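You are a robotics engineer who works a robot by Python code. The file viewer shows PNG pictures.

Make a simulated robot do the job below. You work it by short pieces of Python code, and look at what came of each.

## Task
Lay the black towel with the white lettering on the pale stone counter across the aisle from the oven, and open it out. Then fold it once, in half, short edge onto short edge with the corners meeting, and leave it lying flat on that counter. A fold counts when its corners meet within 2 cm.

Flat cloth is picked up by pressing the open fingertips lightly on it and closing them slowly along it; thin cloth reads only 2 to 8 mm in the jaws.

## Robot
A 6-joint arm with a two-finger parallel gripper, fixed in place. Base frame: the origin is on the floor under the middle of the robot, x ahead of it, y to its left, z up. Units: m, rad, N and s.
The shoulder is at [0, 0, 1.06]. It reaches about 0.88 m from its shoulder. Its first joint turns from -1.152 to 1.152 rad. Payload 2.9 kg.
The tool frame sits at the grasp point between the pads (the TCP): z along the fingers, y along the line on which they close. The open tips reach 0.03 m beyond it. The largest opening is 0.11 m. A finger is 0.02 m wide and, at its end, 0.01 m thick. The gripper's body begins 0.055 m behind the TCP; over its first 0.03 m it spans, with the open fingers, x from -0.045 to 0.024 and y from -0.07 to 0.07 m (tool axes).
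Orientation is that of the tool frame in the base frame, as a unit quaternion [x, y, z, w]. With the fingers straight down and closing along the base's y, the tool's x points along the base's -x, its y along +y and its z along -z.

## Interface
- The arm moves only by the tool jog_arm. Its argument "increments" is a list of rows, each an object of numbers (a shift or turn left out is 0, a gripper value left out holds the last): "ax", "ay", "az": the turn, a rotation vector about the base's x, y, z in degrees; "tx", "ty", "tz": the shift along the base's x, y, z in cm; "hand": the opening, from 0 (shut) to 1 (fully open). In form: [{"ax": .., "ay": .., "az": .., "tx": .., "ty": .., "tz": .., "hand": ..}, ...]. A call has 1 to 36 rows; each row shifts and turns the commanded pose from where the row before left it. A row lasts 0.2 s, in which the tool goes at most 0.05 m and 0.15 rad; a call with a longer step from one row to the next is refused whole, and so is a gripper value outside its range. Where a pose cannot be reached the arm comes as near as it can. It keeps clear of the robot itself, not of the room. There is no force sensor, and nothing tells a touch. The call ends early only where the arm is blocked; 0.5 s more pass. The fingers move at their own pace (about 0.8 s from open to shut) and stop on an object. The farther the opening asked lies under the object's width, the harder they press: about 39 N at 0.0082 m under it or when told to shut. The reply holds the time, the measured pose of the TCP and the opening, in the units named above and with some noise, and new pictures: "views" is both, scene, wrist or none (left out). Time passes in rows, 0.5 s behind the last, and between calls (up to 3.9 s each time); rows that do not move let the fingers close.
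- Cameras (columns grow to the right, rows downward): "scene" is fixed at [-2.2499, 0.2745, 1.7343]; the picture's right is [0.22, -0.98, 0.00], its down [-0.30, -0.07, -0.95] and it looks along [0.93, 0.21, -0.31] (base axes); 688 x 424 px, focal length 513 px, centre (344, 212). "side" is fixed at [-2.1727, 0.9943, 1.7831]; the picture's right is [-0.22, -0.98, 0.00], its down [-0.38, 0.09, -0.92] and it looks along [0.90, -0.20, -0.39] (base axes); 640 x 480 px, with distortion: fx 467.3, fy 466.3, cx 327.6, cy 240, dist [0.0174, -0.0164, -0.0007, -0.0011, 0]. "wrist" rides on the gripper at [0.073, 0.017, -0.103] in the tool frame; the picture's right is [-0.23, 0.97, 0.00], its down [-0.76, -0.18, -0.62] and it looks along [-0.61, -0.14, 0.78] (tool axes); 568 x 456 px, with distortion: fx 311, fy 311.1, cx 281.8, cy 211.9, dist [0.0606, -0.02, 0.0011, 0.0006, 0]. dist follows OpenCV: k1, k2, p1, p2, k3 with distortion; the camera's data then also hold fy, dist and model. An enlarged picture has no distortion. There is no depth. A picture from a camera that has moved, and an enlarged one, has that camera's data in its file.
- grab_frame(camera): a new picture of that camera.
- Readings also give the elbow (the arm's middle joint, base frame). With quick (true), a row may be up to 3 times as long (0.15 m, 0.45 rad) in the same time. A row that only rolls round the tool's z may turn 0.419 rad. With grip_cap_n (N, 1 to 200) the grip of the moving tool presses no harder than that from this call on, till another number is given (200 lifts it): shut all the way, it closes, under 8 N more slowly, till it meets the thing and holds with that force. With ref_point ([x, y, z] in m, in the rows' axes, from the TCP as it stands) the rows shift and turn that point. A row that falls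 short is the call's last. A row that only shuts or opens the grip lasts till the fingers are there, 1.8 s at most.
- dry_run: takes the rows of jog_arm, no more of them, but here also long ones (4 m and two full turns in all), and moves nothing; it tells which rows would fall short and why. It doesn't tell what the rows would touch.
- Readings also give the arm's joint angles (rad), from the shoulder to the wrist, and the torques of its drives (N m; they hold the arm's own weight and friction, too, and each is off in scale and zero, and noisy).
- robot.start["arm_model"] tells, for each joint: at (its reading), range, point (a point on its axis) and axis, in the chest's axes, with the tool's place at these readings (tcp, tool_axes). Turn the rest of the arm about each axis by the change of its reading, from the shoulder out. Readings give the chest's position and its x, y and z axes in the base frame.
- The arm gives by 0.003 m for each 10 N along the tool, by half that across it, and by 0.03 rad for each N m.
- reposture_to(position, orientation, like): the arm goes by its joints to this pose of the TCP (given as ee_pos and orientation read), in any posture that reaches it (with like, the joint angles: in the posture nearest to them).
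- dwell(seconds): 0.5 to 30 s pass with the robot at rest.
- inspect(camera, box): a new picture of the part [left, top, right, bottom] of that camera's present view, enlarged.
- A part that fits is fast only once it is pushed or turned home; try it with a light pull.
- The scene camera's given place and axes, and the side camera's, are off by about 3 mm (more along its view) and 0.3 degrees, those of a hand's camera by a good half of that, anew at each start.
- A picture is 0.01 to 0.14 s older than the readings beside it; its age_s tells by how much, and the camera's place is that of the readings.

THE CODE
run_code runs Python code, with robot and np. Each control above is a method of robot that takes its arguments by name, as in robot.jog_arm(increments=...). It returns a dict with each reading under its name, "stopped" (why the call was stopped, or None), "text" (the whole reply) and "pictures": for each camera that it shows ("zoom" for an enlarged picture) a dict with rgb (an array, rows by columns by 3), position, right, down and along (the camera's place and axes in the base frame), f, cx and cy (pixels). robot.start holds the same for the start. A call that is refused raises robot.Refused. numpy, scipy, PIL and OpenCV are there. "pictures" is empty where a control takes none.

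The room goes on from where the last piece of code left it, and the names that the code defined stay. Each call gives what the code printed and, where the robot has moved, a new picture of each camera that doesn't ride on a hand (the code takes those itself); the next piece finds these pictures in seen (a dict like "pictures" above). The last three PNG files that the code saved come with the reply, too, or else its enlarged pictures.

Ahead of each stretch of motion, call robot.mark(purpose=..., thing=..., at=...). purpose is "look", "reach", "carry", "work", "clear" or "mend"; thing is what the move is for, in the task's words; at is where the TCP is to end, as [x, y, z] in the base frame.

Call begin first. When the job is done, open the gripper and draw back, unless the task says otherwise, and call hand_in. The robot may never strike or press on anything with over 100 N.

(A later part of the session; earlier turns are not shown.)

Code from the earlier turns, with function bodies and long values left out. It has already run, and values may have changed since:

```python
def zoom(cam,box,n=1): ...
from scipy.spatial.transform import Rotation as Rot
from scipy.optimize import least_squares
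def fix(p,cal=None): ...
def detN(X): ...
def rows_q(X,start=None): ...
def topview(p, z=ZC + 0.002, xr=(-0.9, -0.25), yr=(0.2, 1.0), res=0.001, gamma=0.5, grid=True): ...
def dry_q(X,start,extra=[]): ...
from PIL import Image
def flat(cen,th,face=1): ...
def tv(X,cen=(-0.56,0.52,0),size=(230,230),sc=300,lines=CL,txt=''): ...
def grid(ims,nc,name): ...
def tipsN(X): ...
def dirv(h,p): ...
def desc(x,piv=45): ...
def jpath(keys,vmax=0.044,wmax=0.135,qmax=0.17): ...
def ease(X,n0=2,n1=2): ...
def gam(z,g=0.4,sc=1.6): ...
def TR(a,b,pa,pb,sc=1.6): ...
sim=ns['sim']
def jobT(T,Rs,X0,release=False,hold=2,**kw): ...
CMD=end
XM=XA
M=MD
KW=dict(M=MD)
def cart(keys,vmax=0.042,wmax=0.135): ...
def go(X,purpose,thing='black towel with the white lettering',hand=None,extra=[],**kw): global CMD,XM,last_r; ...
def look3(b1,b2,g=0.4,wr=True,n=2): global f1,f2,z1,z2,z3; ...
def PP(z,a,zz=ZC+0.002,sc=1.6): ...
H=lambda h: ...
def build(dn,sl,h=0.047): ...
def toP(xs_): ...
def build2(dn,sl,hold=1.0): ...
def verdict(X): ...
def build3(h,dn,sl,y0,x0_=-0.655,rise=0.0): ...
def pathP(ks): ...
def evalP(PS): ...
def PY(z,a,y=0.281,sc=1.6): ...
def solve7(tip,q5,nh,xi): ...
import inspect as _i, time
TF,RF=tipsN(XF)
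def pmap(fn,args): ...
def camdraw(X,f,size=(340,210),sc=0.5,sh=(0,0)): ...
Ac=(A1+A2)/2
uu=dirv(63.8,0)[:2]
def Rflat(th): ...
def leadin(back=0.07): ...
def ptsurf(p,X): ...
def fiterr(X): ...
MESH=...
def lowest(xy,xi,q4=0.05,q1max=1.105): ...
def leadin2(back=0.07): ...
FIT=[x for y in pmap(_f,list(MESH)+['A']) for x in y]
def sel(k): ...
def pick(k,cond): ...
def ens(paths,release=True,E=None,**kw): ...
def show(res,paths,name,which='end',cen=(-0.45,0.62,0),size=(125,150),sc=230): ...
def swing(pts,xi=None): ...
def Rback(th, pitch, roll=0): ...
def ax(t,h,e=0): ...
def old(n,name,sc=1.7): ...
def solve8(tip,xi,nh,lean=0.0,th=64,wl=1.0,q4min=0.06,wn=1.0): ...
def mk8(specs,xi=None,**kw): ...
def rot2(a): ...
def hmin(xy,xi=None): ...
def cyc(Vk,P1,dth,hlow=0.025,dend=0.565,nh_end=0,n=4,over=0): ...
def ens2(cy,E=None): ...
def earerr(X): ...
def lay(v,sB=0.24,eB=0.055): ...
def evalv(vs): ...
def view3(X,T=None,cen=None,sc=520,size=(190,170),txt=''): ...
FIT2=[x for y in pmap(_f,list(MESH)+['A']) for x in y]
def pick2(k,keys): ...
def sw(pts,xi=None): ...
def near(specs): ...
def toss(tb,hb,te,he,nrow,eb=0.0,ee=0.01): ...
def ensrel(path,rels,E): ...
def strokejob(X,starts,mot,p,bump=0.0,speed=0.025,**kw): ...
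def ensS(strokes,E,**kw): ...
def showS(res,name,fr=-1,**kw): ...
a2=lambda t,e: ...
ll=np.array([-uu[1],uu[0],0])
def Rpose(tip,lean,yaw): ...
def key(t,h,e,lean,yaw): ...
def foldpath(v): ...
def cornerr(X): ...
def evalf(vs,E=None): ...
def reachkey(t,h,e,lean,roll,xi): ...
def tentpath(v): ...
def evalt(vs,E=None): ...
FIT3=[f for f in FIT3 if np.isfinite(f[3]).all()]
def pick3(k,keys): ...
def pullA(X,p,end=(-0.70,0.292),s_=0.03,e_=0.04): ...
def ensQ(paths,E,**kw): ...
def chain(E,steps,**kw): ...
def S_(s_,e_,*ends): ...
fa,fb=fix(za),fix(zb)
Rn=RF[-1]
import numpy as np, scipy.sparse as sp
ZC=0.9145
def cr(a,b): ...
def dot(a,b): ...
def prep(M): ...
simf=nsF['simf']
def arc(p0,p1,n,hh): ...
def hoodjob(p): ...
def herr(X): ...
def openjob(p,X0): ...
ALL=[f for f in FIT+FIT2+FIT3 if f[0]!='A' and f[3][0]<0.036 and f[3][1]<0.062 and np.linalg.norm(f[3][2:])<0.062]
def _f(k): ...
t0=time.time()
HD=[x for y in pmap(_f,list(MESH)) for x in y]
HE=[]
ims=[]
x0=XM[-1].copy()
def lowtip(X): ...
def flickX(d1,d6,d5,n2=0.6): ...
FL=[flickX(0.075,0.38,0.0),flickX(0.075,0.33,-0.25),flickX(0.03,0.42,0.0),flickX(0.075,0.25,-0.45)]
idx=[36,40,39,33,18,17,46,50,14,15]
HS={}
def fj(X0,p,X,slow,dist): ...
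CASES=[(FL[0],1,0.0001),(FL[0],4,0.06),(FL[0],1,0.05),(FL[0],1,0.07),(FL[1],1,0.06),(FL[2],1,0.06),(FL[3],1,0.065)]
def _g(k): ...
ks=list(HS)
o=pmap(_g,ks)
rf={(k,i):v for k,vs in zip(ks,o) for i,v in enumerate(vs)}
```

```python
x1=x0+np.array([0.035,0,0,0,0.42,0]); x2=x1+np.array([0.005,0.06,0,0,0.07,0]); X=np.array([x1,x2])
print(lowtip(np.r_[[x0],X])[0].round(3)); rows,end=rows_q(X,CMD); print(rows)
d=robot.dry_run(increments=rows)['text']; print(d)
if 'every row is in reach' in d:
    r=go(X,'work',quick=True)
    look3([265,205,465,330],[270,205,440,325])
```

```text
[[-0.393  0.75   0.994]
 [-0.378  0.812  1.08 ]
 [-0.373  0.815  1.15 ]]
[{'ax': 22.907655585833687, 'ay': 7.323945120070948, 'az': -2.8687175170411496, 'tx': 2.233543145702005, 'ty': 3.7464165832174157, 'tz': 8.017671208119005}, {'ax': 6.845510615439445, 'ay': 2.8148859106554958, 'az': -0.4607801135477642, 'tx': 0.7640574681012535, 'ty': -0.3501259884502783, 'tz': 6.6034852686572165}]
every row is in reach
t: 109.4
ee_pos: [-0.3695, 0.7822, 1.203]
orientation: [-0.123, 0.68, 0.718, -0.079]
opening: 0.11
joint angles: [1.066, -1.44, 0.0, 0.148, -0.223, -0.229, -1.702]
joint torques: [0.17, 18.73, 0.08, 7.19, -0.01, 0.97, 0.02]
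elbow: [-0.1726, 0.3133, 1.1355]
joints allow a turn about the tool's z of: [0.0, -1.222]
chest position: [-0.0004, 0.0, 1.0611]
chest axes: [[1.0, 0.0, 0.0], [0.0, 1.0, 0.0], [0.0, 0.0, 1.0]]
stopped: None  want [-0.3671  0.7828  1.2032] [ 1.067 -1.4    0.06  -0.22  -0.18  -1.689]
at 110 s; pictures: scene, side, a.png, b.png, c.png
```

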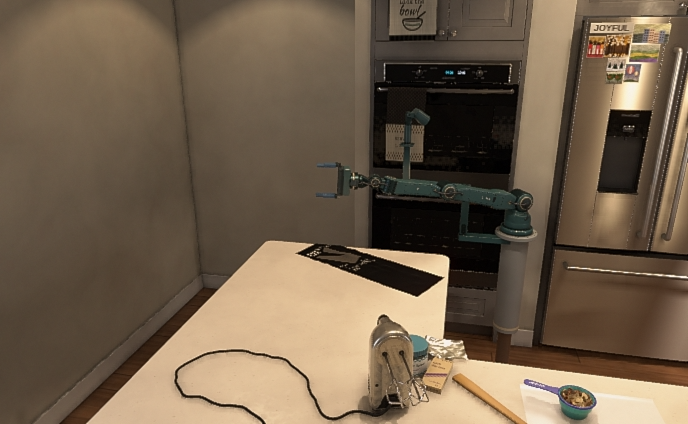

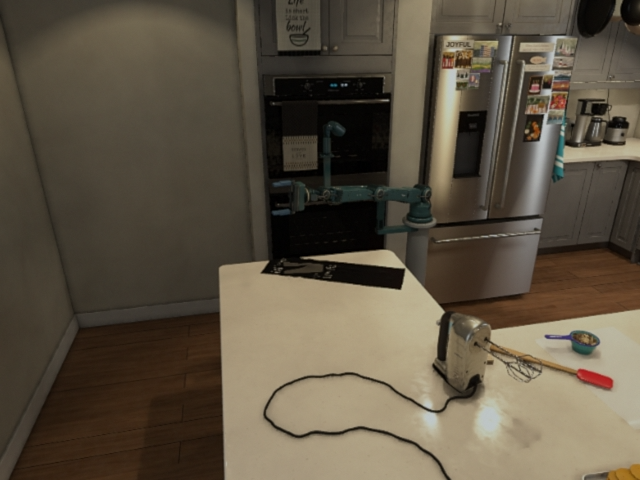

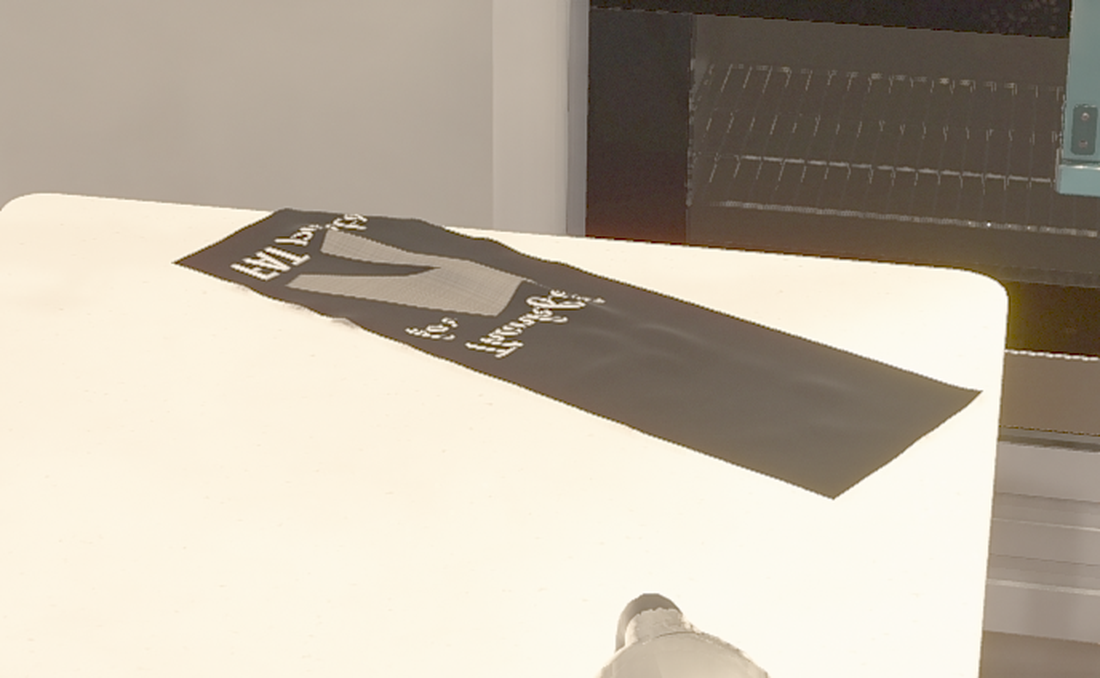

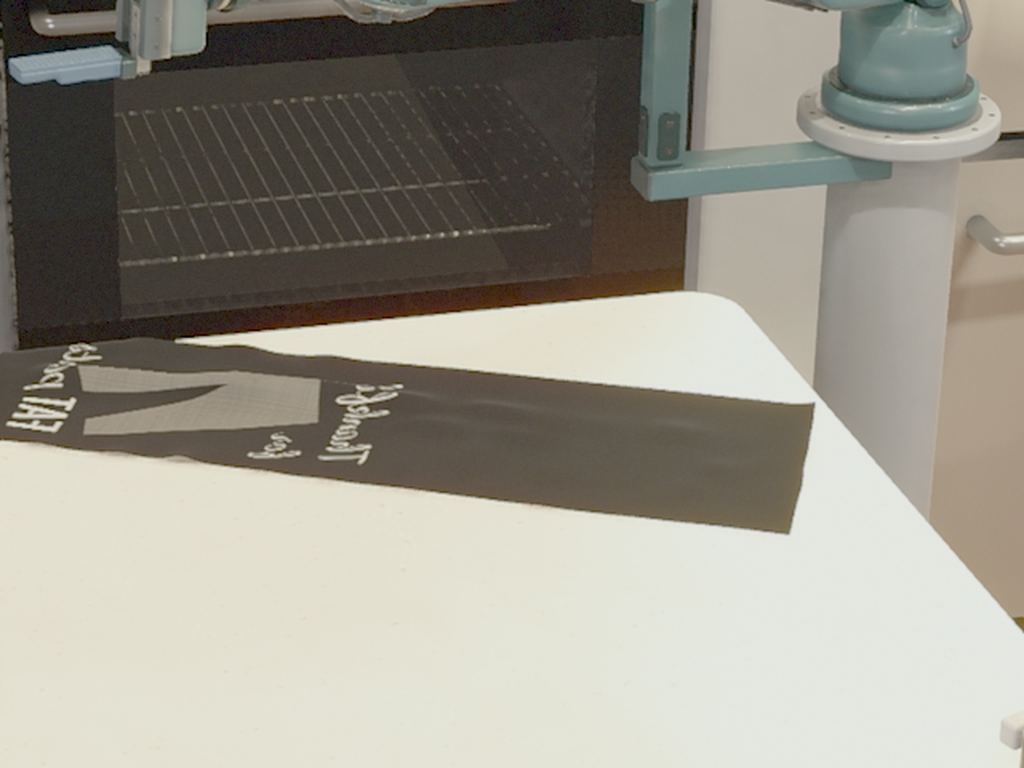

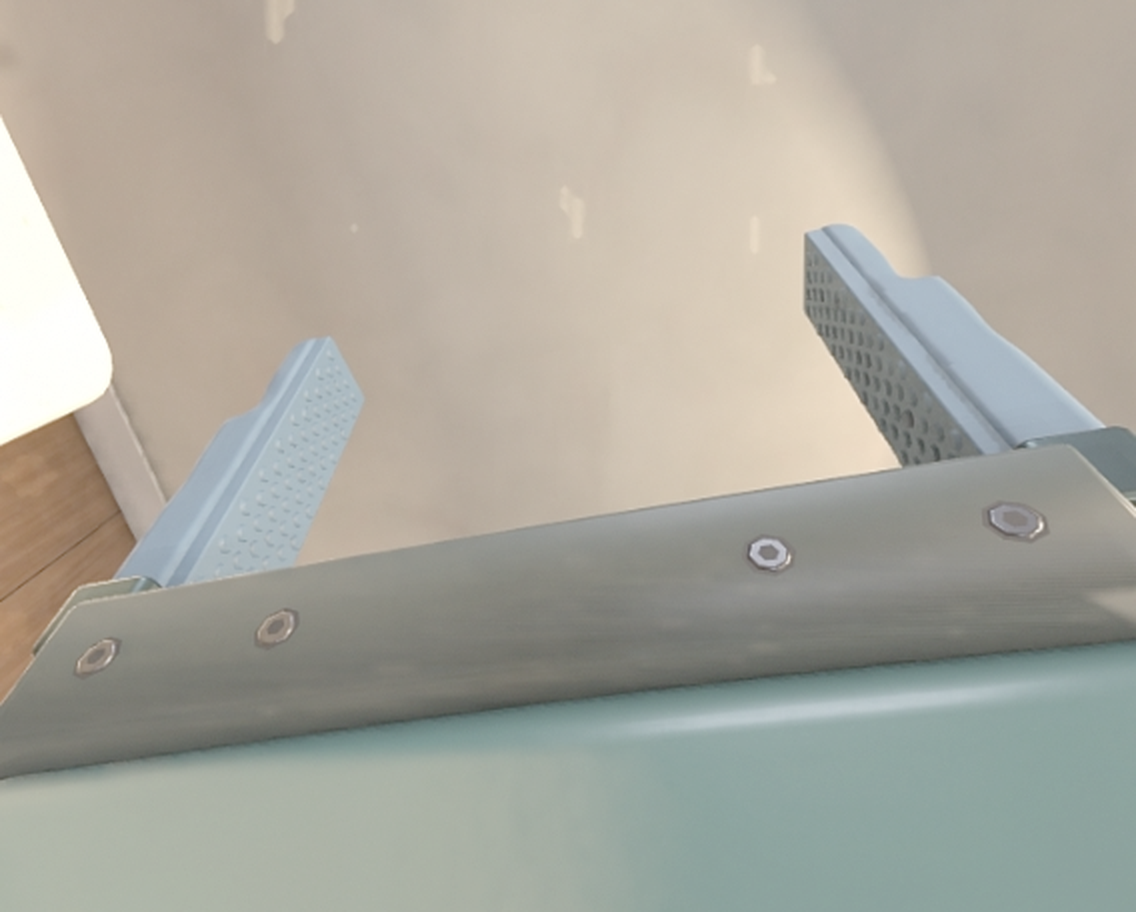

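```python
za=zoom('scene',[290,225,375,285],3); zb=zoom('side',[255,240,335,295],3); fa,fb=fix(za),fix(zb)
gam(za,0.35,1.6).save('a.png'); gam(zb,0.35,1.6).save('b.png')
z1=zoom('scene',[280,215,460,320],3); z2=zoom('side',[250,225,420,320],3); f1,f2=fix(z1),fix(z2)
Image.fromarray(np.hstack([topview(f1,xr=(-0.8,-0.25),yr=(0.22,0.98),gamma=0.4),topview(f2,xr=(-0.8,-0.25),yr=(0.22,0.98),gamma=0.4)])).save('c.png')
```

```text
at 110 s; pictures: a.png, b.png, c.png
```

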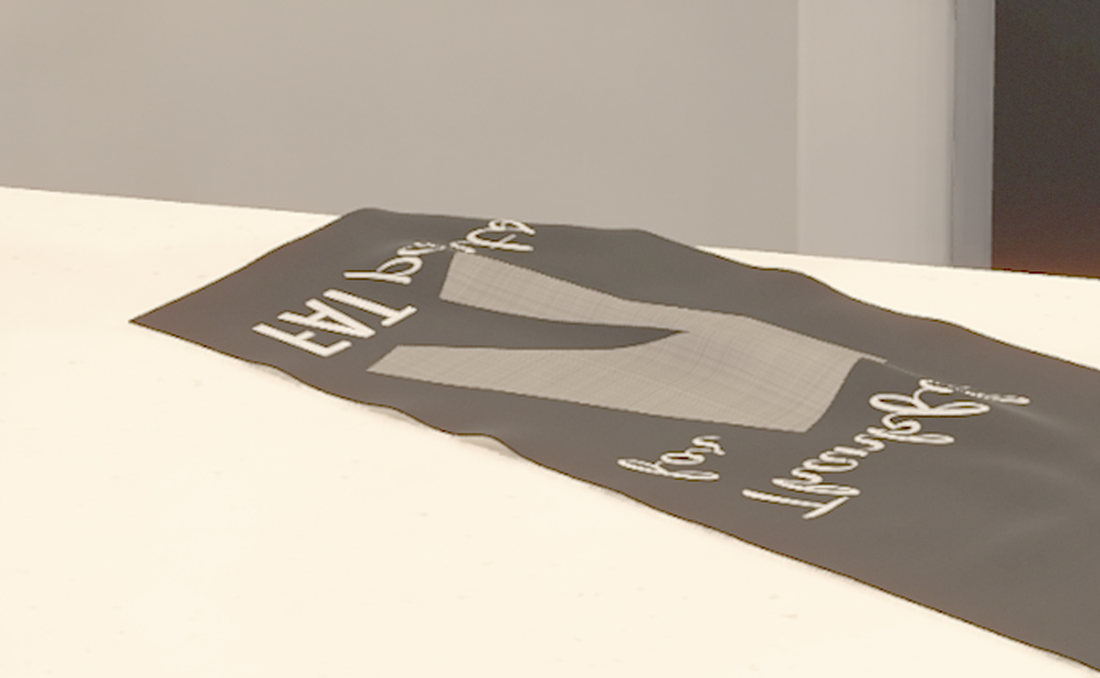

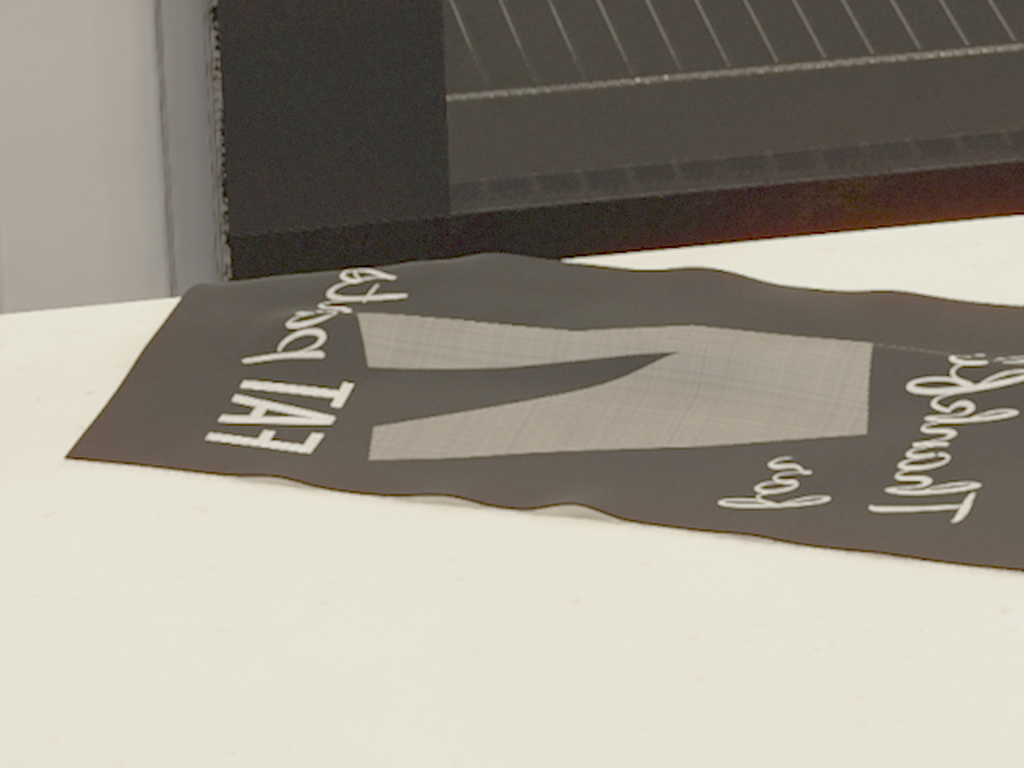

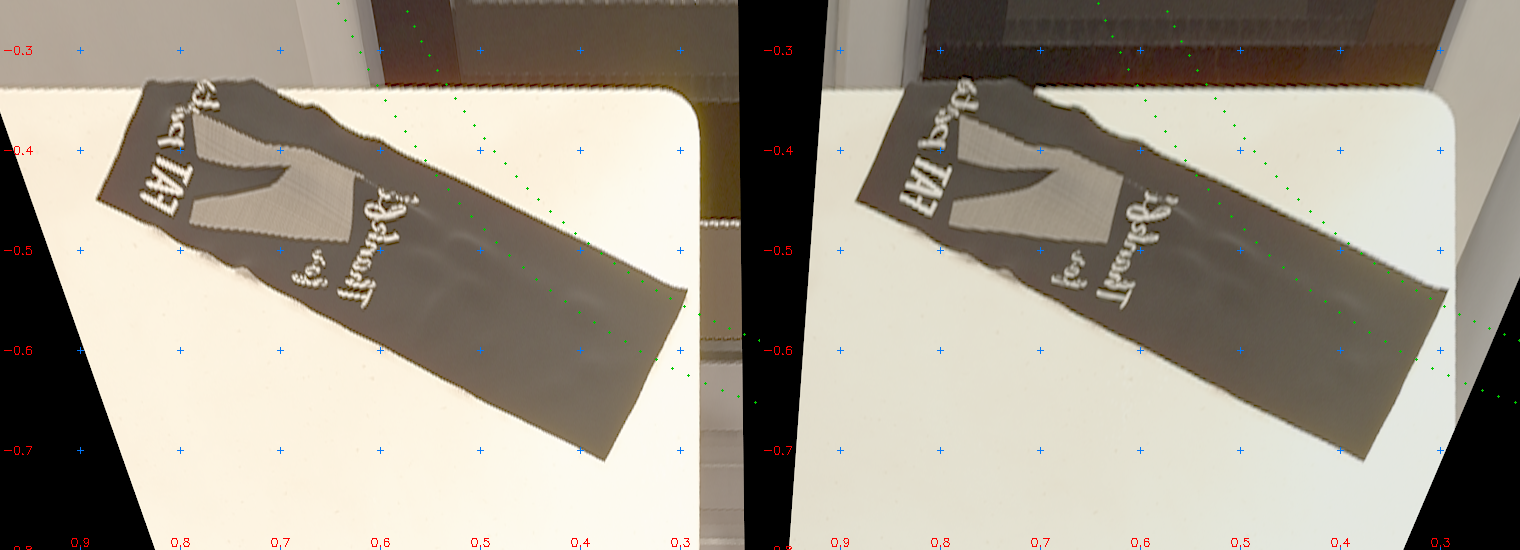

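```python
from scipy import ndimage as ndi
def mask(f,xr=(-0.8,-0.30),yr=(0.22,0.98)):
    im=topview(f,xr=xr,yr=yr,gamma=1.0,grid=False).astype(float).mean(2); xs_=xr[1]-np.arange(im.shape[0])*0.001; ys_=yr[1]-np.arange(im.shape[1])*0.001
    bg=np.median(im[(xs_<-0.72)][:,(ys_>0.5)&(ys_<0.6)]); m=(im<0.5*bg)&(xs_<-0.336)[:,None]&(ys_>0.285)[None]&(im>0.5); lab,n=ndi.label(m); m=ndi.binary_fill_holes(lab==lab[int((xr[1]+0.6)*1000),int((yr[1]-0.45)*1000)]); return m,xs_,ys_
for f in (f1,f2):
    m,xs_,ys_=mask(f); i,j=np.where(m); P=np.c_[xs_[i],ys_[j]]-Ac; t=P@uu; e=-P@ll[:2]
    print('area on counter',m.sum()*1e-6,round(m.sum()*1e-6/(0.187*0.58),3),[(round(t0,2),e[np.abs(t-t0)<0.003].min().round(3),e[np.abs(t-t0)<0.003].max().round(3)) for t0 in np.arange(0.01,0.57,0.06)],t.min().round(3),t.max().round(3))
for n_,a,b in [('B2',(130,320),(66,457)),('crotch',(685,332),(673,353)),('wi',(862,357),(872,343)),('wo',(808,432),(868,433))]:
    o=TR(a,b,fa,fb); print(n_,o[0].round(4),round(o[1][0],4),'h',round(o[0][2]-ZC,4))
za=zoom('scene',[400,260,460,305],3); zb=zoom('side',[365,255,425,300],3); fa,fb=fix(za),fix(zb)
gam(za,0.35,1.6).save('a.png'); gam(zb,0.35,1.6).save('b.png')
```

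```text
area on counter 0.104254 0.961 [(np.float64(0.01), np.float64(-0.094), np.float64(0.096)), (np.float64(0.07), np.float64(-0.093), np.float64(0.095)), (np.float64(0.13), np.float64(-0.093), np.float64(0.261)), (np.float64(0.19), np.float64(-0.091), np.float64(0.232)), (np.float64(0.25), np.float64(-0.089), np.float64(0.202)), (np.float64(0.31), np.float64(-0.088), np.float64(0.173)), (np.float64(0.37), np.float64(-0.085), np.float64(0.143)), (np.float64(0.43), np.float64(-0.085), np.float64(0.113)), (np.float64(0.49), np.float64(-0.084), np.float64(0.084)), (np.float64(0.55), np.float64(-0.083), np.float64(0.055))] -0.002 0.708
area on counter 0.10417499999999999 0.96 [(np.float64(0.01), np.float64(-0.094), np.float64(0.096)), (np.float64(0.07), np.float64(-0.094), np.float64(0.094)), (np.float64(0.13), np.float64(-0.094), np.float64(0.261)), (np.float64(0.19), np.float64(-0.092), np.float64(0.232)), (np.float64(0.25), np.float64(-0.09), np.float64(0.202)), (np.float64(0.31), np.float64(-0.089), np.float64(0.173)), (np.float64(0.37), np.float64(-0.087), np.float64(0.143)), (np.float64(0.43), np.float64(-0.086), np.float64(0.113)), (np.float64(0.49), np.float64(-0.086), np.float64(0.084)), (np.float64(0.55), np.float64(-0.085), np.float64(0.055))] -0.001 0.652
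B2 [-0.4476  0.8849  0.9152] 0.0006 h 0.0007
crotch [-0.4363  0.6858  0.9247] 0.0003 h 0.0102
wi [-0.4454  0.6212  0.9254] 0.0001 h 0.0109
wo [-0.4871  0.6316  0.9143] 0.0003 h -0.0002
at 110 s; pictures: a.png, b.png
```

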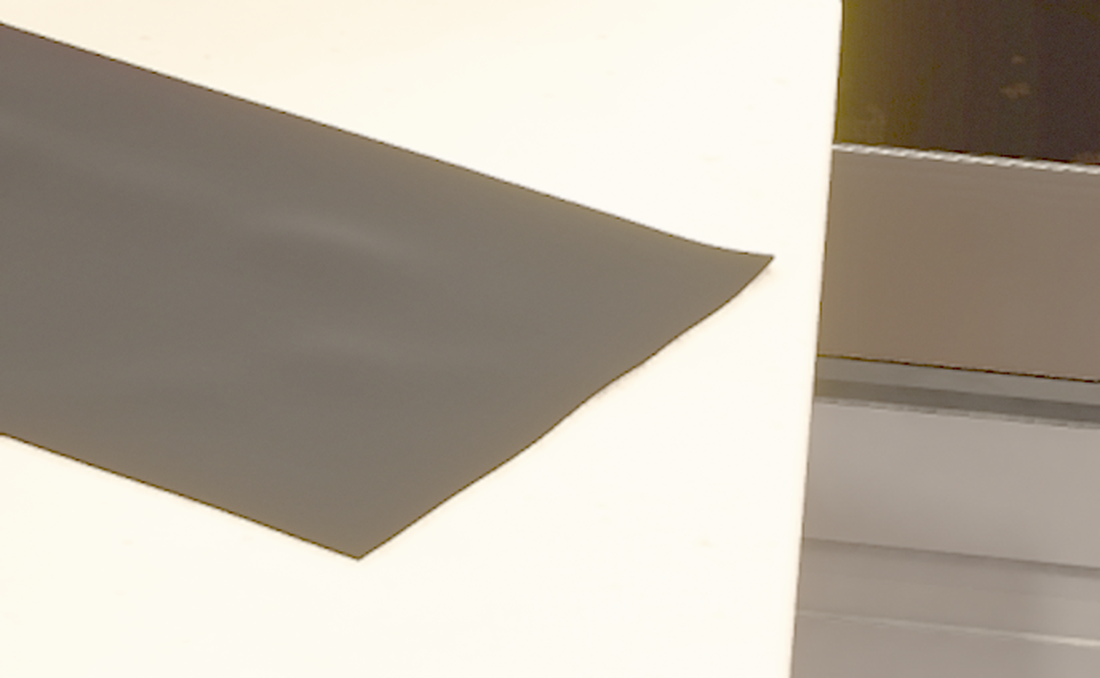

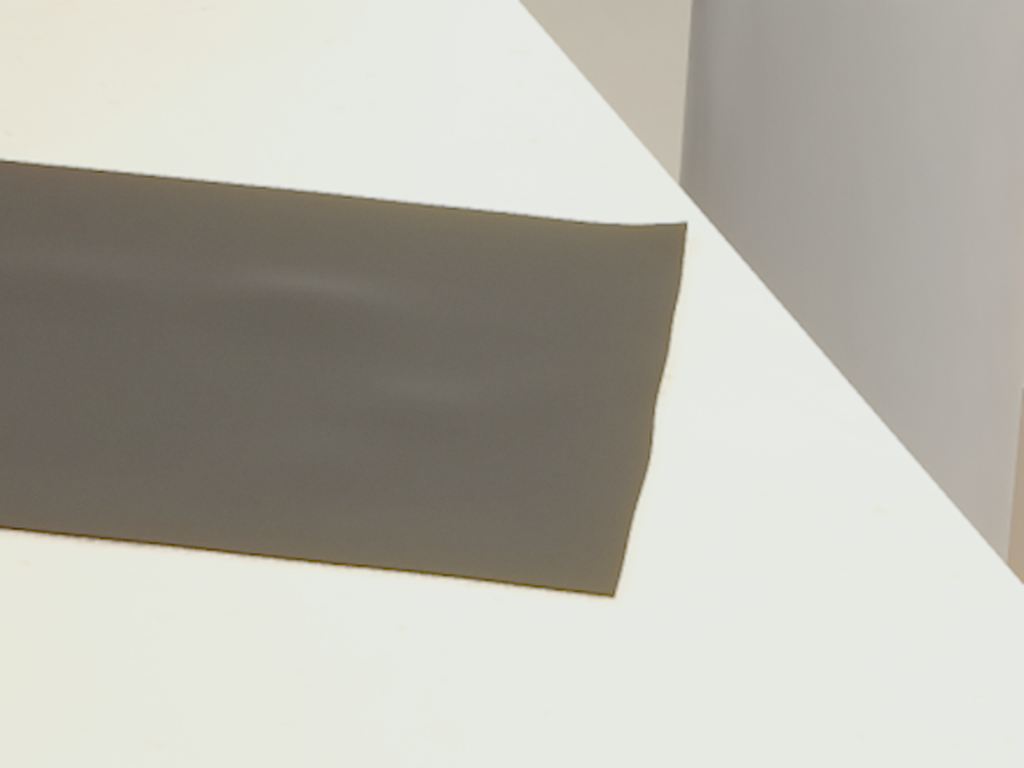

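```python
th0=63.3; uu=dirv(th0,0)[:2]; u3=np.r_[uu,0]; ll=np.array([-uu[1],uu[0],0])
def startA():
    X0=flat(Ac+uu*0.2925,th0+180,-1); R0=np.c_[ll,np.cross(u3,ll),u3]
    ks=[(np.r_[Ac+uu*0.011,ZC+0.0015],R0)]
    for a in (30,60,88):
        c,s_=np.cos(np.radians(a)),np.sin(np.radians(a)); z=c*u3-s_*np.array([0,0,1.]); ks.append((np.r_[Ac+uu*0.029,ZC+0.0015]-0.018*z,np.c_[ll,np.cross(z,ll),z]))
    return X0,np.array([k[0] for k in ks]),np.array([k[1] for k in ks])
def foldA(keys,vmax=0.045):
    _,T0,R0=startA(); T,Rs=cart([(T0[-1],R0[-1])]+[key(*k) for k in keys],vmax=vmax,wmax=0.14); return np.r_[T0,T[1:]],np.r_[R0,Rs[1:]]
PF={'7a':[dict(cb=0.016,kc=0.1,mu=0.6,mucc=0.6),dict(cb=0.021,kc=0.03,mu=0.6,mucc=0.6)],'8u-':[dict(cb=0.017,kc=0.03,mu=0.6,mucc=0.6),dict(cb=0.022,kc=0.1,mu=0.8,mucc=0.6)],
    '8u+':[dict(cb=0.02,kc=0.03,mu=0.6,mucc=0.6)],'9a':[dict(cb=0.019,kc=0.03,mu=0.6,mucc=0.6)],'A':[dict(cb=0.017,shear=0.02,mu=0.6,mucc=0.6)],'7u-':[dict(cb=0.02,kc=0.03,mu=0.55,mucc=0.55)]}
EA={}
for k in PF: sel(k); EA[k]=[(p,startA()[0]) for p in PF[k]]
KV=[[(-0.08,0.03,0,15,0),(-0.25,0.05,0,20,0),(-0.12,0.12,0,10,0),(0.05,0.12,0,0,0),(0.2,0.07,0,0,0),(0.315,0.025,0,0,0)],
    [(-0.08,0.02,0,5,0),(-0.25,0.02,0,5,0),(-0.12,0.07,0,0,0),(0.0,0.08,0,0,0),(0.15,0.04,0,0,0),(0.315,0.025,0,0,0)],
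    [(-0.08,0.05,0,20,0),(-0.21,0.12,0,30,0),(-0.10,0.15,0,5,0),(0.05,0.14,0,-20,0),(0.2,0.08,0,-15,0),(0.315,0.025,0,-5,0)],
    [(-0.08,0.03,0,15,0),(-0.25,0.05,0,20,0),(-0.12,0.10,0,-10,0),(0.02,0.10,0,-25,0),(0.15,0.05,0,-20,0),(0.315,0.025,0,-5,0)],
    [(-0.08,0.03,0,15,0),(-0.25,0.05,0,20,0),(-0.10,0.04,0,10,0),(0.0,0.04,0,10,0),(0.15,0.025,0,5,0),(0.315,0.025,0,0,0)],
    [(-0.08,0.02,0,-10,0),(-0.25,0.03,0,-15,0),(-0.12,0.10,0,-15,0),(0.02,0.10,0,-15,0),(0.15,0.05,0,-10,0),(0.315,0.025,0,-5,0)]]
paths=[foldA(k) for k in KV]; print([len(p[0]) for p in paths]); t0=time.time(); res=ens(paths,E=EA); print(time.time()-t0)
show(res,paths,'a.png',size=(140,150),cen=(-0.54,0.48,0),sc=330)
sel('8u-'); r=res[('8u-',1)][0]; grid([view3(X,txt=str(2*i),size=(170,150),sc=450) for i,X in enumerate(r[:36:2])],6,'b.png')
```

```text
[24, 24, 25, 25, 23, 24]
75.61756205558777
at 110 s; pictures: a.png, b.png
```

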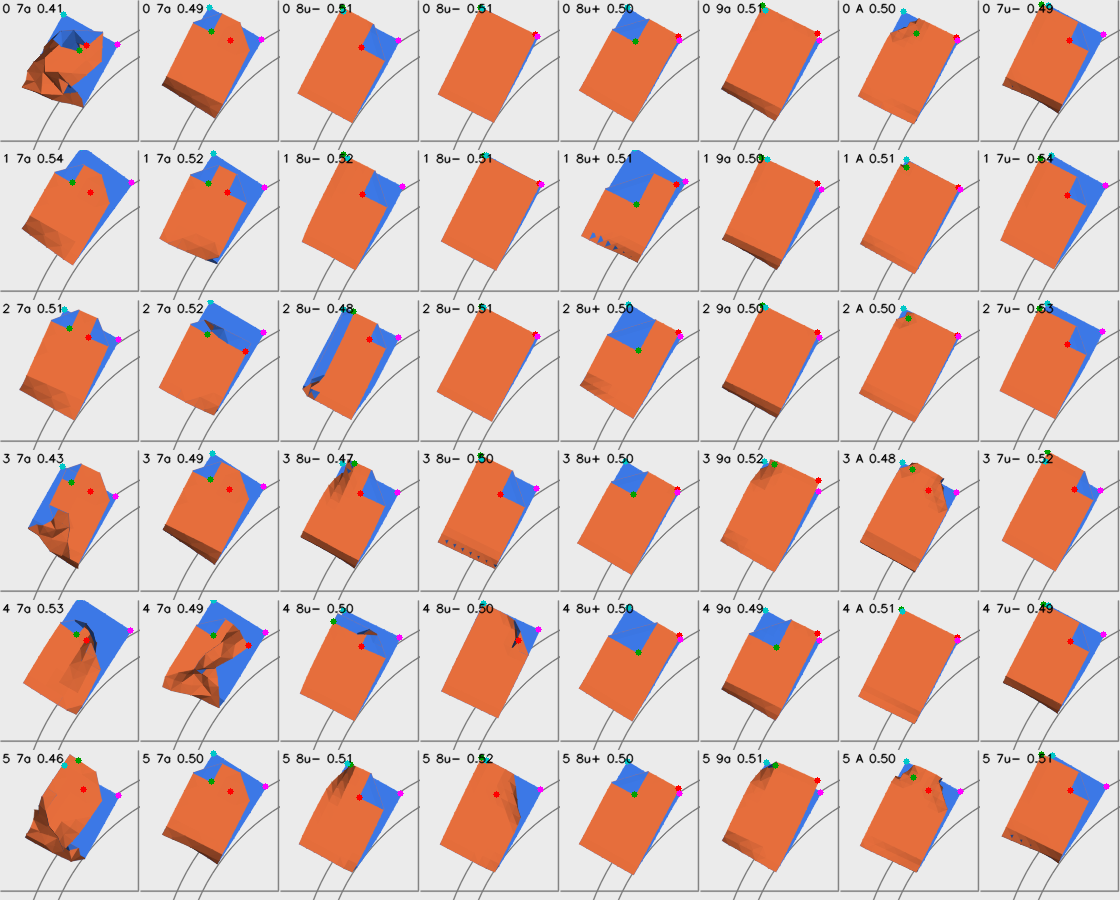

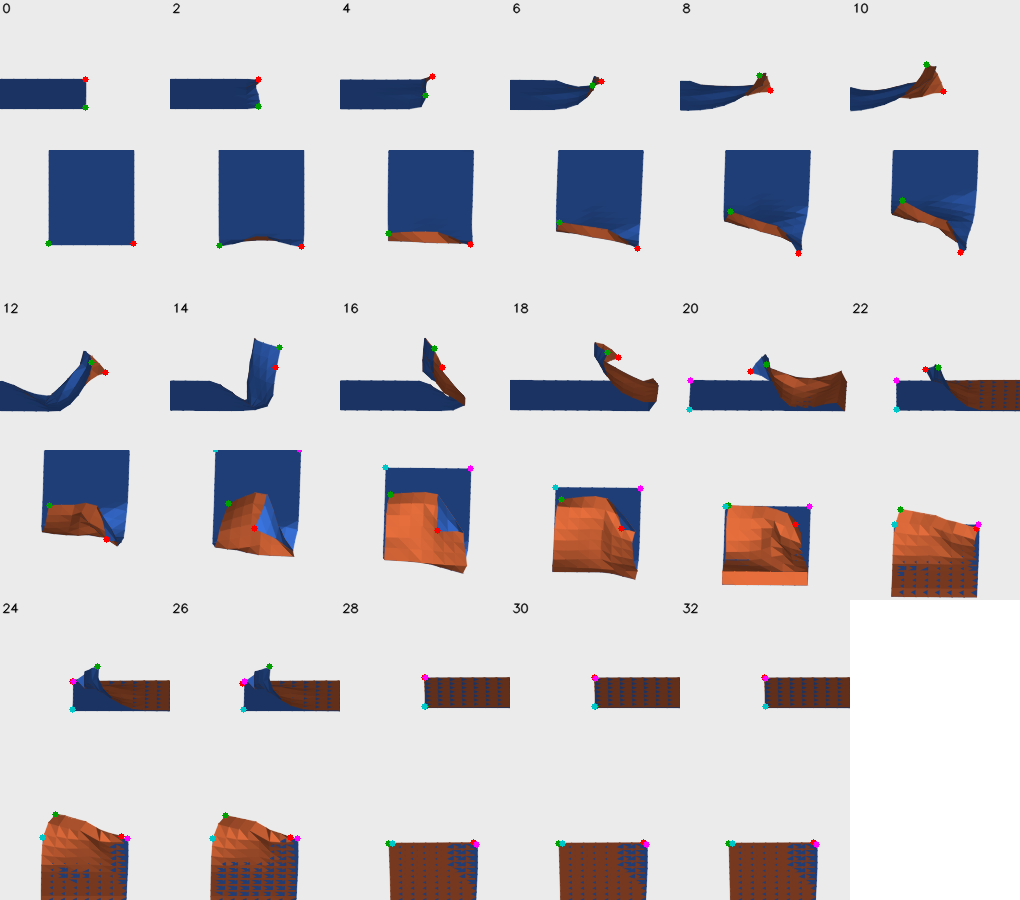

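```python
def two(k1,k2,shift):
    T1,R1=foldA(k1); d=-u3*shift; T2,R2=cart([(T1[-1]+d,R1[-1])]+[key(*k) for k in k2],vmax=0.04,wmax=0.14); return (T1,R1),(lambda X: X+d),(T2,R2),None
CY=[two([(0.08,0.025,0,0,0),(0.2,0.02,0,0,0)],[(0.15,0.022,0,0,0),(0.33,0.03,0,0,0)],0.23),
    two([(0.07,0.05,0,0,0),(0.14,0.05,0,-5,0),(0.2,0.02,0,-5,0)],[(0.1,0.04,0,-10,0),(0.33,0.03,0,0,0)],0.23),
    two([(0.06,0.06,0,-15,0),(0.14,0.06,0,-25,0),(0.2,0.02,0,-8,0)],[(0.1,0.04,0,-20,0),(0.33,0.03,0,-5,0)],0.23),
    two([(0.04,0.08,0,0,0),(0.12,0.09,0,-10,0),(0.2,0.02,0,-5,0)],[(0.1,0.025,0,-5,0),(0.33,0.03,0,0,0)],0.23)]
def ens3(cy,E):
    def _g(k):
        sel(k); r1=sim([jobT(*c[0],X0,**p) for p,X0 in E[k] for c in cy],**KW)
        r2=sim([jobT(*c[2],c[1](r1[i*len(cy)+j][-1]),release=True,**p) for i,(p,X0) in enumerate(E[k]) for j,c in enumerate(cy)],**KW); n=len(cy)
        return [[[r1[i*n+j][-1],r2[i*n+j][-1]] for j in range(n)] for i in range(len(E[k]))]
    ks=list(E); o=pmap(_g,ks); return {(k,i):v for k,vs in zip(ks,o) for i,v in enumerate(vs)}
t0=time.time(); r3=ens3(CY,EA); print(time.time()-t0); showS(r3,'a.png',0,cen=(-0.54,0.52,0),sc=330); showS(r3,'b.png',1,cen=(-0.54,0.5,0),sc=330)
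```

```text
85.51136827468872
at 110 s; pictures: a.png, b.png
```

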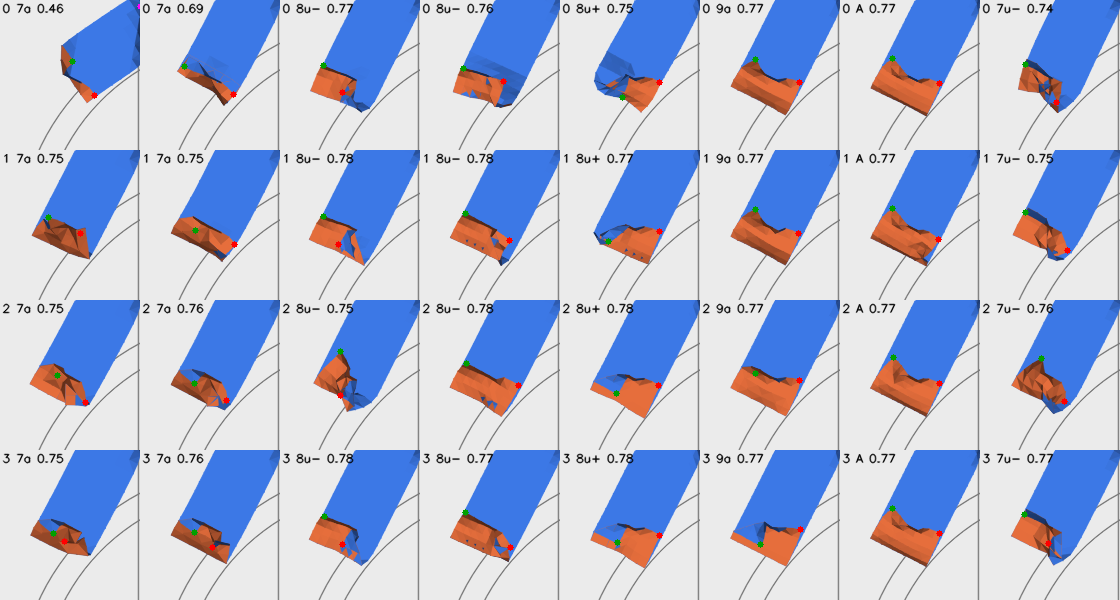

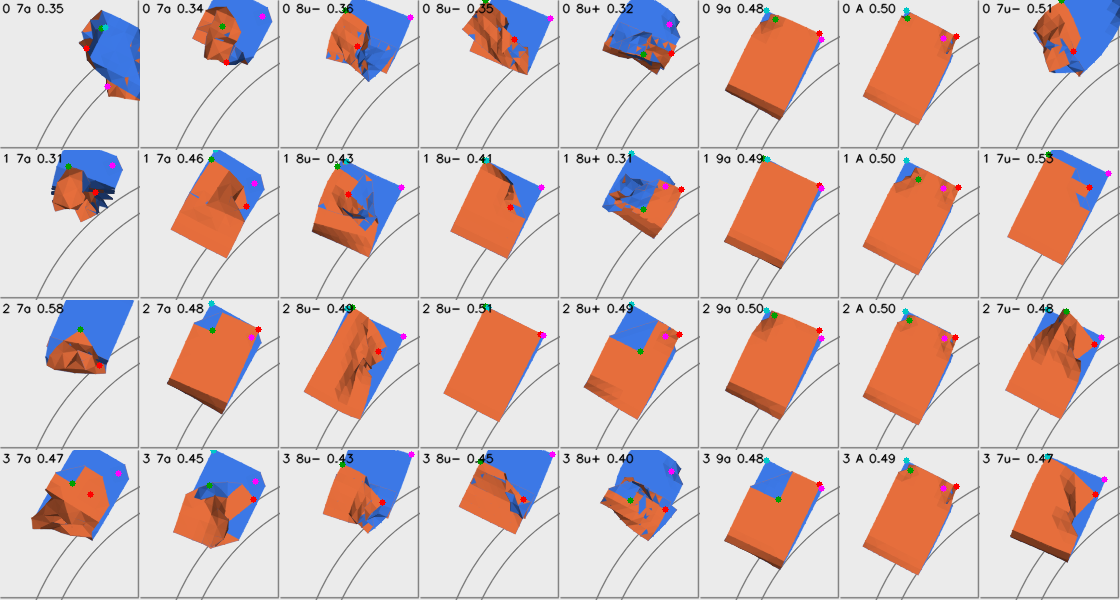

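```python
MESH['10a']=(10,29,0,[(0,4),(0,5),(1,4),(1,5)]); MESH['9u-']=(9,26,-1,[(0,3),(0,4),(0,5),(1,4)]); MESH['9u+']=(9,26,1,[(0,3),(0,4),(0,5),(1,4)])
uu=dirv(63.8,0)[:2]
def _f(mk_):
    sel(mk_)
    if mk_=='A': ps=[dict(cb=cb,shear=sh,mu=0.65,mucc=0.65) for cb in (0.013,0.016,0.02) for sh in (0.02,0.1,0.3)]
    else: ps=[dict(cb=cb,kc=kc,nl=nl,mu=0.65,mucc=0.65) for cb in (0.013,0.017,0.022) for kc in (0.02,0.1) for nl in (0,1)]
    T,Rs,X0=leadin2(); r=sim([jobT(T,Rs,X0,inf=1,**p) for p in ps],**KW); X1=[x[-1] for x in r]
    r=sim([dict(X0=X,pin=M.pad,K=np.array([X[M.pad]-g*Rn[:,1] for g in np.r_[np.linspace(0,0.053,5),0.053]]),extra=0.4,**p) for X,p in zip(X1,ps)],**KW); X2=[x[-1] for x in r]
    r=sim([fj(X,p,np.array([x0,x1,x2]),1,0.06) for X,p in zip(X2,ps)],**KW); X3=[x[-1] for x in r]
    return [(mk_,p,a,fiterr(a),herr(b),M.cover(c),earerr(c)) for p,a,b,c in zip(ps,X1,X2,X3)]
t0=time.time(); F4=[x for y in pmap(_f,['7a','8u-','8u+','8a','9a','A','9u-','10a']) for x in y]; print(time.time()-t0)
F4=[f for f in F4 if np.isfinite(f[3]).all()]; F4.sort(key=lambda f: np.linalg.norm(f[3])+np.linalg.norm(f[4])+2*f[6])
for f in F4[:24]: print(f[0],{k:v for k,v in f[1].items() if k[:2]!='mu'},(f[3]*1000).round(0),(f[4]*1000).round(0),round(f[5],2),round(f[6]*1000))
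for nl in (0,1):
    for cb in (0.013,0.017,0.022): g_=[f for f in F4 if f[1].get('nl')==nl and f[1]['cb']==cb]; print(nl,cb,len(g_),np.mean([np.linalg.norm(f[3]) for f in g_]).round(3),np.mean([f[6] for f in g_]).round(3))
uu=dirv(th0,0)[:2]
```

```text
140.84432554244995
A {'cb': 0.013, 'shear': 0.1} [ 14.  62.  19.   5.   5.  12.  24. -22.] [15. 24. 24.  1.  7.  8. 14.] 0.94 12
8u- {'cb': 0.013, 'kc': 0.1, 'nl': 0} [30. 24. 21. 29.  1. 21. 35. -5.] [20. 51. 24.  2.  5. 23. 16.] 0.96 9
A {'cb': 0.013, 'shear': 0.3} [  6.  55.  18.   7.   3.  14.  22. -21.] [13. 56. 25.  1.  6. 11. 14.] 0.94 12
8u- {'cb': 0.013, 'kc': 0.02, 'nl': 1} [ 15.  29.  19.  12.  11.  16.  28. -16.] [12. 29. 30.  2.  5. 13. 16.] 0.94 28
8u- {'cb': 0.013, 'kc': 0.02, 'nl': 0} [ 13.  77.  20.  13.  12.  16.  31. -16.] [19. 27. 32.  2.  5. 23. 16.] 0.94 17
10a {'cb': 0.017, 'kc': 0.1, 'nl': 1} [ 20.  65.  26.  18.   3.  18.  29. -24.] [11. 49. 33.  1.  7. 23. 16.] 0.94 15
10a {'cb': 0.022, 'kc': 0.1, 'nl': 0} [ 19.  66.  28.  16.   3.  20.  31. -24.] [12. 76. 34.  1.  8. 23. 16.] 0.97 6
10a {'cb': 0.022, 'kc': 0.1, 'nl': 1} [ 10.  72.  26.  14.   2.  20.  28. -24.] [20. 77. 33.  1.  8. 23. 16.] 0.98 7
10a {'cb': 0.022, 'kc': 0.02, 'nl': 0} [ 25.  67.  26.  10.   8.  14.  27. -28.] [17. 53. 31.  1.  7. 23. 16.] 0.95 18
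8u- {'cb': 0.017, 'kc': 0.02, 'nl': 0} [ 26.  47.   8.   5.  16.   8.  15. -19.] [26. 58. 17.  2.  4.  2. 16.] 0.95 33
8u+ {'cb': 0.013, 'kc': 0.02, 'nl': 1} [ 27.  45.  17.   2.  16.  15.  20. -19.] [27. 15. 20.  2.  4.  2. 16.] 0.82 46
8u+ {'cb': 0.017, 'kc': 0.02, 'nl': 0} [ 20.  45.  20.   3.  19.  13.  42. -20.] [ 7. 35. 38.  2.  4.  6. 16.] 0.88 35
9a {'cb': 0.017, 'kc': 0.1, 'nl': 1} [ 11.  78.  34.  19.   2.  21.  40. -25.] [31. 43. 38.  1. 12. 23. 16.] 0.95 12
10a {'cb': 0.022, 'kc': 0.02, 'nl': 1} [ 18.  68.  23.   8.   9.  13.  25. -28.] [18. 49. 30.  1.  7. 23. 16.] 0.94 24
10a {'cb': 0.017, 'kc': 0.1, 'nl': 0} [ 21.  85.  25.  19.   4.  17.  29. -24.] [13. 70. 32.  1.  5. 23. 16.] 0.94 7
A {'cb': 0.016, 'shear': 0.1} [ 11.  69.  19.   8.   3.  15.  24. -22.] [21. 85. 27.  1.  6. 23. 16.] 0.95 11
8a {'cb': 0.017, 'kc': 0.1, 'nl': 1} [34. 34. 14. 34.  2. 21. 20. -5.] [14. 18. 39.  2.  5. 23. 16.] 0.95 41
9a {'cb': 0.022, 'kc': 0.02, 'nl': 1} [ 15.  77.  32.  13.   9.  17.  32. -30.] [21. 71. 37.  1. 13. 23. 16.] 0.96 9
A {'cb': 0.016, 'shear': 0.3} [  5.  70.  19.   9.   1.  18.  22. -20.] [17. 88. 27.  1.  6. 23. 16.] 0.94 13
A {'cb': 0.02, 'shear': 0.02} [ 13.  78.  23.  10.  10.  13.  29. -27.] [25. 83. 31.  1.  6. 23. 16.] 0.98 7
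8u- {'cb': 0.022, 'kc': 0.02, 'nl': 0} [ 61.  74.  20.   6.  13.   9.  23. -20.] [52. 63. 31.  2.  2. 23. 16.] 0.98 5
9a {'cb': 0.022, 'kc': 0.1, 'nl': 0} [  8.  82.  36.  24.   1.  21.  41. -24.] [18. 64. 38.  1. 12. 23. 16.] 0.95 9
8u+ {'cb': 0.013, 'kc': 0.1, 'nl': 0} [ 23.  52.  14.  11.   2.  21.  19. -11.] [15. 21. 21.  2.  4. 14. 16.] 0.89 50
8u- {'cb': 0.022, 'kc': 0.02, 'nl': 1} [ 63.  56.  21.  11.  11.  12.  26. -19.] [56. 47. 31.  2.  3. 23. 16.] 0.98 14
0 0.013 14 0.086 0.055
0 0.017 14 0.092 0.037
0 0.022 14 0.106 0.018
1 0.013 14 0.088 0.049
1 0.017 14 0.096 0.026
1 0.022 14 0.103 0.021
at 110 s; pictures: none, as the robot has not moved
```

```python
PG={'A':[dict(cb=0.013,shear=0.1,mu=0.65,mucc=0.65),dict(cb=0.016,shear=0.3,mu=0.65,mucc=0.65)],'10a':[dict(cb=0.017,kc=0.1,nl=1,mu=0.65,mucc=0.65)],'8u-':[dict(cb=0.013,kc=0.1,mu=0.65,mucc=0.65)],'9a':[dict(cb=0.017,kc=0.1,nl=1,mu=0.65,mucc=0.65)]}
EG={}
for k in ['A','10a','8u-','9a']: sel(k); EG[k]=[(p,startA()[0]) for p in PG[k]]
EG={k:EG[k] for k in ['A','10a','8u-','9a']}
def kv(hd,ld,h1,l1,h2,l2,h3,l3,lf=0,td=0.25,t3=0.2): return [(-0.07,0.02+0.3*(hd-0.02),0,0.4*ld,0),(-td,hd,0,ld,0),(-0.11,h1,0,l1,0),(0.04,h2,0,l2,0),(t3,h3,0,l3,0),(0.315,0.025,0,lf,0)]
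KV=[kv(0.05,20,0.12,10,0.12,0,0.07,0),kv(0.02,5,0.07,0,0.08,0,0.04,0),kv(0.12,30,0.15,5,0.14,-20,0.08,-15,td=0.21),kv(0.05,20,0.10,-10,0.10,-25,0.05,-20),
    kv(0.03,-15,0.12,-15,0.10,-15,0.05,-10),kv(0.05,-20,0.13,-30,0.13,-35,0.09,-30,-8),kv(0.12,-10,0.16,-20,0.14,-25,0.06,-15,td=0.21),kv(0.05,20,0.14,-25,0.15,-45,0.10,-35,-8)]
paths=[foldA(k) for k in KV]; print([len(p[0]) for p in paths]); t0=time.time(); res=ens(paths,E=EG); print(time.time()-t0)
def show2(res,paths,name):
    ims=[]
    for j,(T,_) in enumerate(paths):
        for fr in (len(T)+1,-1):
            for k_,v in res.items(): sel(k_[0]); X=v[j][fr]; ims.append(tv(X,cen=(-0.54,0.5,0),size=(112,130),sc=300,txt=f'{j} {k_[0]} {earerr(X)*1000:.0f}'))
    grid(ims,2*len(res),name)
show2(res,paths,'a.png')
```

```text
[24, 24, 25, 26, 24, 25, 23, 29]
93.70372462272644
at 110 s; pictures: a.png
```

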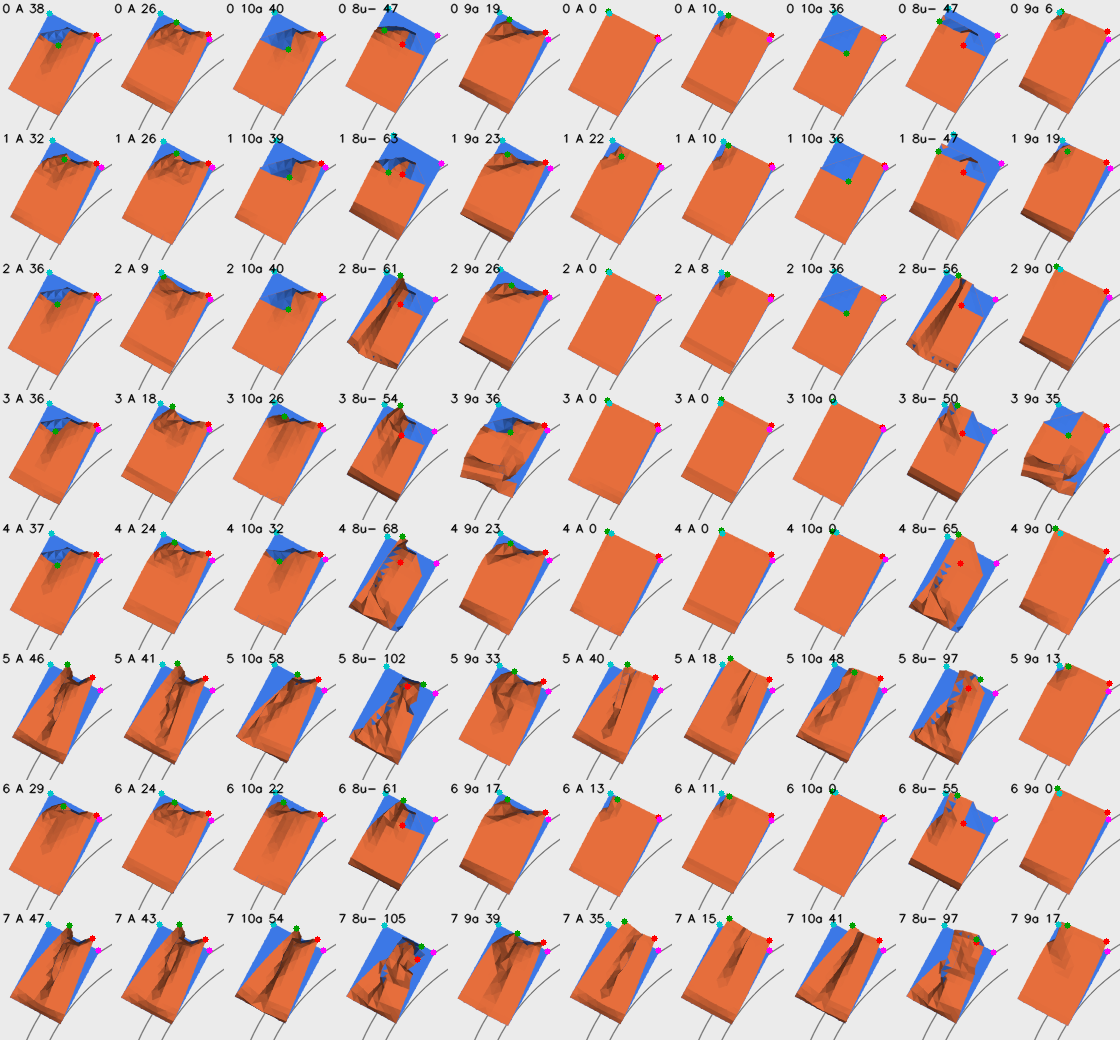

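```python
for n_,a,b in [('A1',(774,257),(686,222)),('A2',(359,559),(614,597))]:
    o=TR(a,b,fa,fb); print(n_,o[0].round(4),round(o[1][0],4),PP(fa,a,ZC+0.001),PP(fb,b,ZC+0.001))
for a in [(530,447),(560,424),(590,402)]: p=PP(fa,a,ZC+0.001); print(p,((p[:2]-Ac)@uu).round(4),(-(p[:2]-Ac)@ll[:2]).round(4))
for b in [(650,460),(654,420),(662,385)]: p=PP(fb,b,ZC+0.001); print(p,((p[:2]-Ac)@uu).round(4),(-(p[:2]-Ac)@ll[:2]).round(4))
def fingerpts(x,g):
    T,R_=tipsN(x); T,R_=T[0],R_[0]; pad=T-g/2*R_[:,1]
    cs=np.array([pad+a*R_[:,0]-b*R_[:,1] for a in (-0.009,0.009) for b in (0,0.007)]); oth=np.array([T+g/2*R_[:,1]+a*R_[:,0] for a in (-0.009,0.009)])
    return pad,cs[:,2].min(),oth[:,2].min(),R_
def solveF(t,h,e,lean,g,xi,q4=0.045,nh=None):
    """outside finger: pad edge at (t,e), its lowest point h above the counter"""
    p=ax(t,h,e); nh=th0 if nh is None else nh
    def f(v):
        x=np.array([v[0],v[1],q4,v[2],v[3],v[4]]); pad,lo,_,R_=fingerpts(x,g)
        return np.r_[100*(pad[:2]-p[:2]),100*(lo-p[2]),R_[:,2]@u3-np.sin(np.radians(lean)),R_[:,0]@dirv(nh,0)]
    v=least_squares(f,xi[[0,1,3,4,5]]).x; return np.array([v[0],v[1],q4,v[2],v[3],v[4]])
GO=0.08; xg=np.array([0.5,-1.45,0.045,-0.1,-1.57,-0.1])
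for h in (0.012,0.003,0.0,-0.0015,-0.003):
    x=solveF(-0.008,h,0,5,GO,xg); print(h,desc(x,0),'q2',x[1].round(4),'other',(fingerpts(x,GO)[2]-ZC).round(4))
xpre=solveF(-0.008,0.010,0,5,GO,xg); xv=solveF(-0.004,0.035,0,5,GO,xg,q4=0.055)
xm=np.array([0.72,-1.39,0.06,-0.15,-1.10,-0.75])
XA=ease(jpath([XM[-1],xm,xv,xpre],vmax=0.046,wmax=0.14,qmax=0.2)); print(len(XA)); T,R_=tipsN(XA); print((T[:,2]-0.055*np.abs(R_[:,2,1])-ZC).round(3)); print(detN(XA).round(1))
print(dry_q(np.r_[XA[1:],[solveF(-0.008,-0.0015,0,5,GO,xg)]],CMD))
```

```text
A1 [-0.5408  0.2921  0.9174] 0.0001 [-0.5372  0.2921  0.9155] [-0.5371  0.2905  0.9155]
A2 [-0.7096  0.3756  0.915 ] 0.0003 [-0.7098  0.3755  0.9155] [-0.711   0.3761  0.9155]
[-0.6481  0.3424  0.9155] -0.0019 -0.0219
[-0.6353  0.3364  0.9155] -0.0015 -0.0078
[-0.6228  0.3304  0.9155] -0.0012 0.0061
[-0.6517  0.3445  0.9155] -0.0016 -0.026
[-0.6333  0.3363  0.9155] -0.0007 -0.0059
[-0.6171  0.328   0.9155] -0.0008 0.0123
0.012 tip [-0.613  0.363  0.929] h 0.014 z(149, -80) n(63, 1) d(149, -80) q[ 0.56 -1.45  0.04  0.24 -1.56  0.16] det 0.9 q2 -1.4493 other 0.0132
0.003 tip [-0.613  0.363  0.92 ] h 0.005 z(149, -81) n(63, 1) d(149, -81) q[ 0.55 -1.46  0.04  0.17 -1.56  0.09] det 0.4 q2 -1.4626 other 0.004
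0.0 tip [-0.613  0.363  0.916] h 0.002 z(149, -81) n(63, 1) d(149, -81) q[ 0.55 -1.47  0.04  0.14 -1.56  0.06] det 0.3 q2 -1.4671 other 0.0009
-0.0015 tip [-0.613  0.363  0.915] h 0.000 z(149, -81) n(63, 1) d(149, -81) q[ 0.54 -1.47  0.04  0.11 -1.56  0.04] det 0.2 q2 -1.4693 other -0.0006
-0.003 tip [-0.613  0.363  0.913] h -0.001 z(149, -81) n(63, 1) d(149, -81) q[ 0.54 -1.47  0.04  0.08 -1.56  0.01] det 0.1 q2 -1.4715 other -0.0021
20
[0.235 0.228 0.214 0.194 0.175 0.157 0.142 0.128 0.115 0.105 0.096 0.088 0.082 0.075 0.069 0.062 0.053 0.039 0.023 0.011]
[-7.6 -7.5 -7.3 -7.  -6.6 -6.2 -5.7 -5.2 -4.7 -4.2 -3.7 -3.1 -2.6 -2.1 -1.5 -0.6  0.6  2.   1.6  0.8]
would fall short: row 1, 9, 14, 16, 17 (row 1: joint 2 at its end (1 is at the shoulder); short by 0.014 m and 0.035 rad; no clear posture reaches the last pose from here)
at 110 s; pictures: scene, side
```

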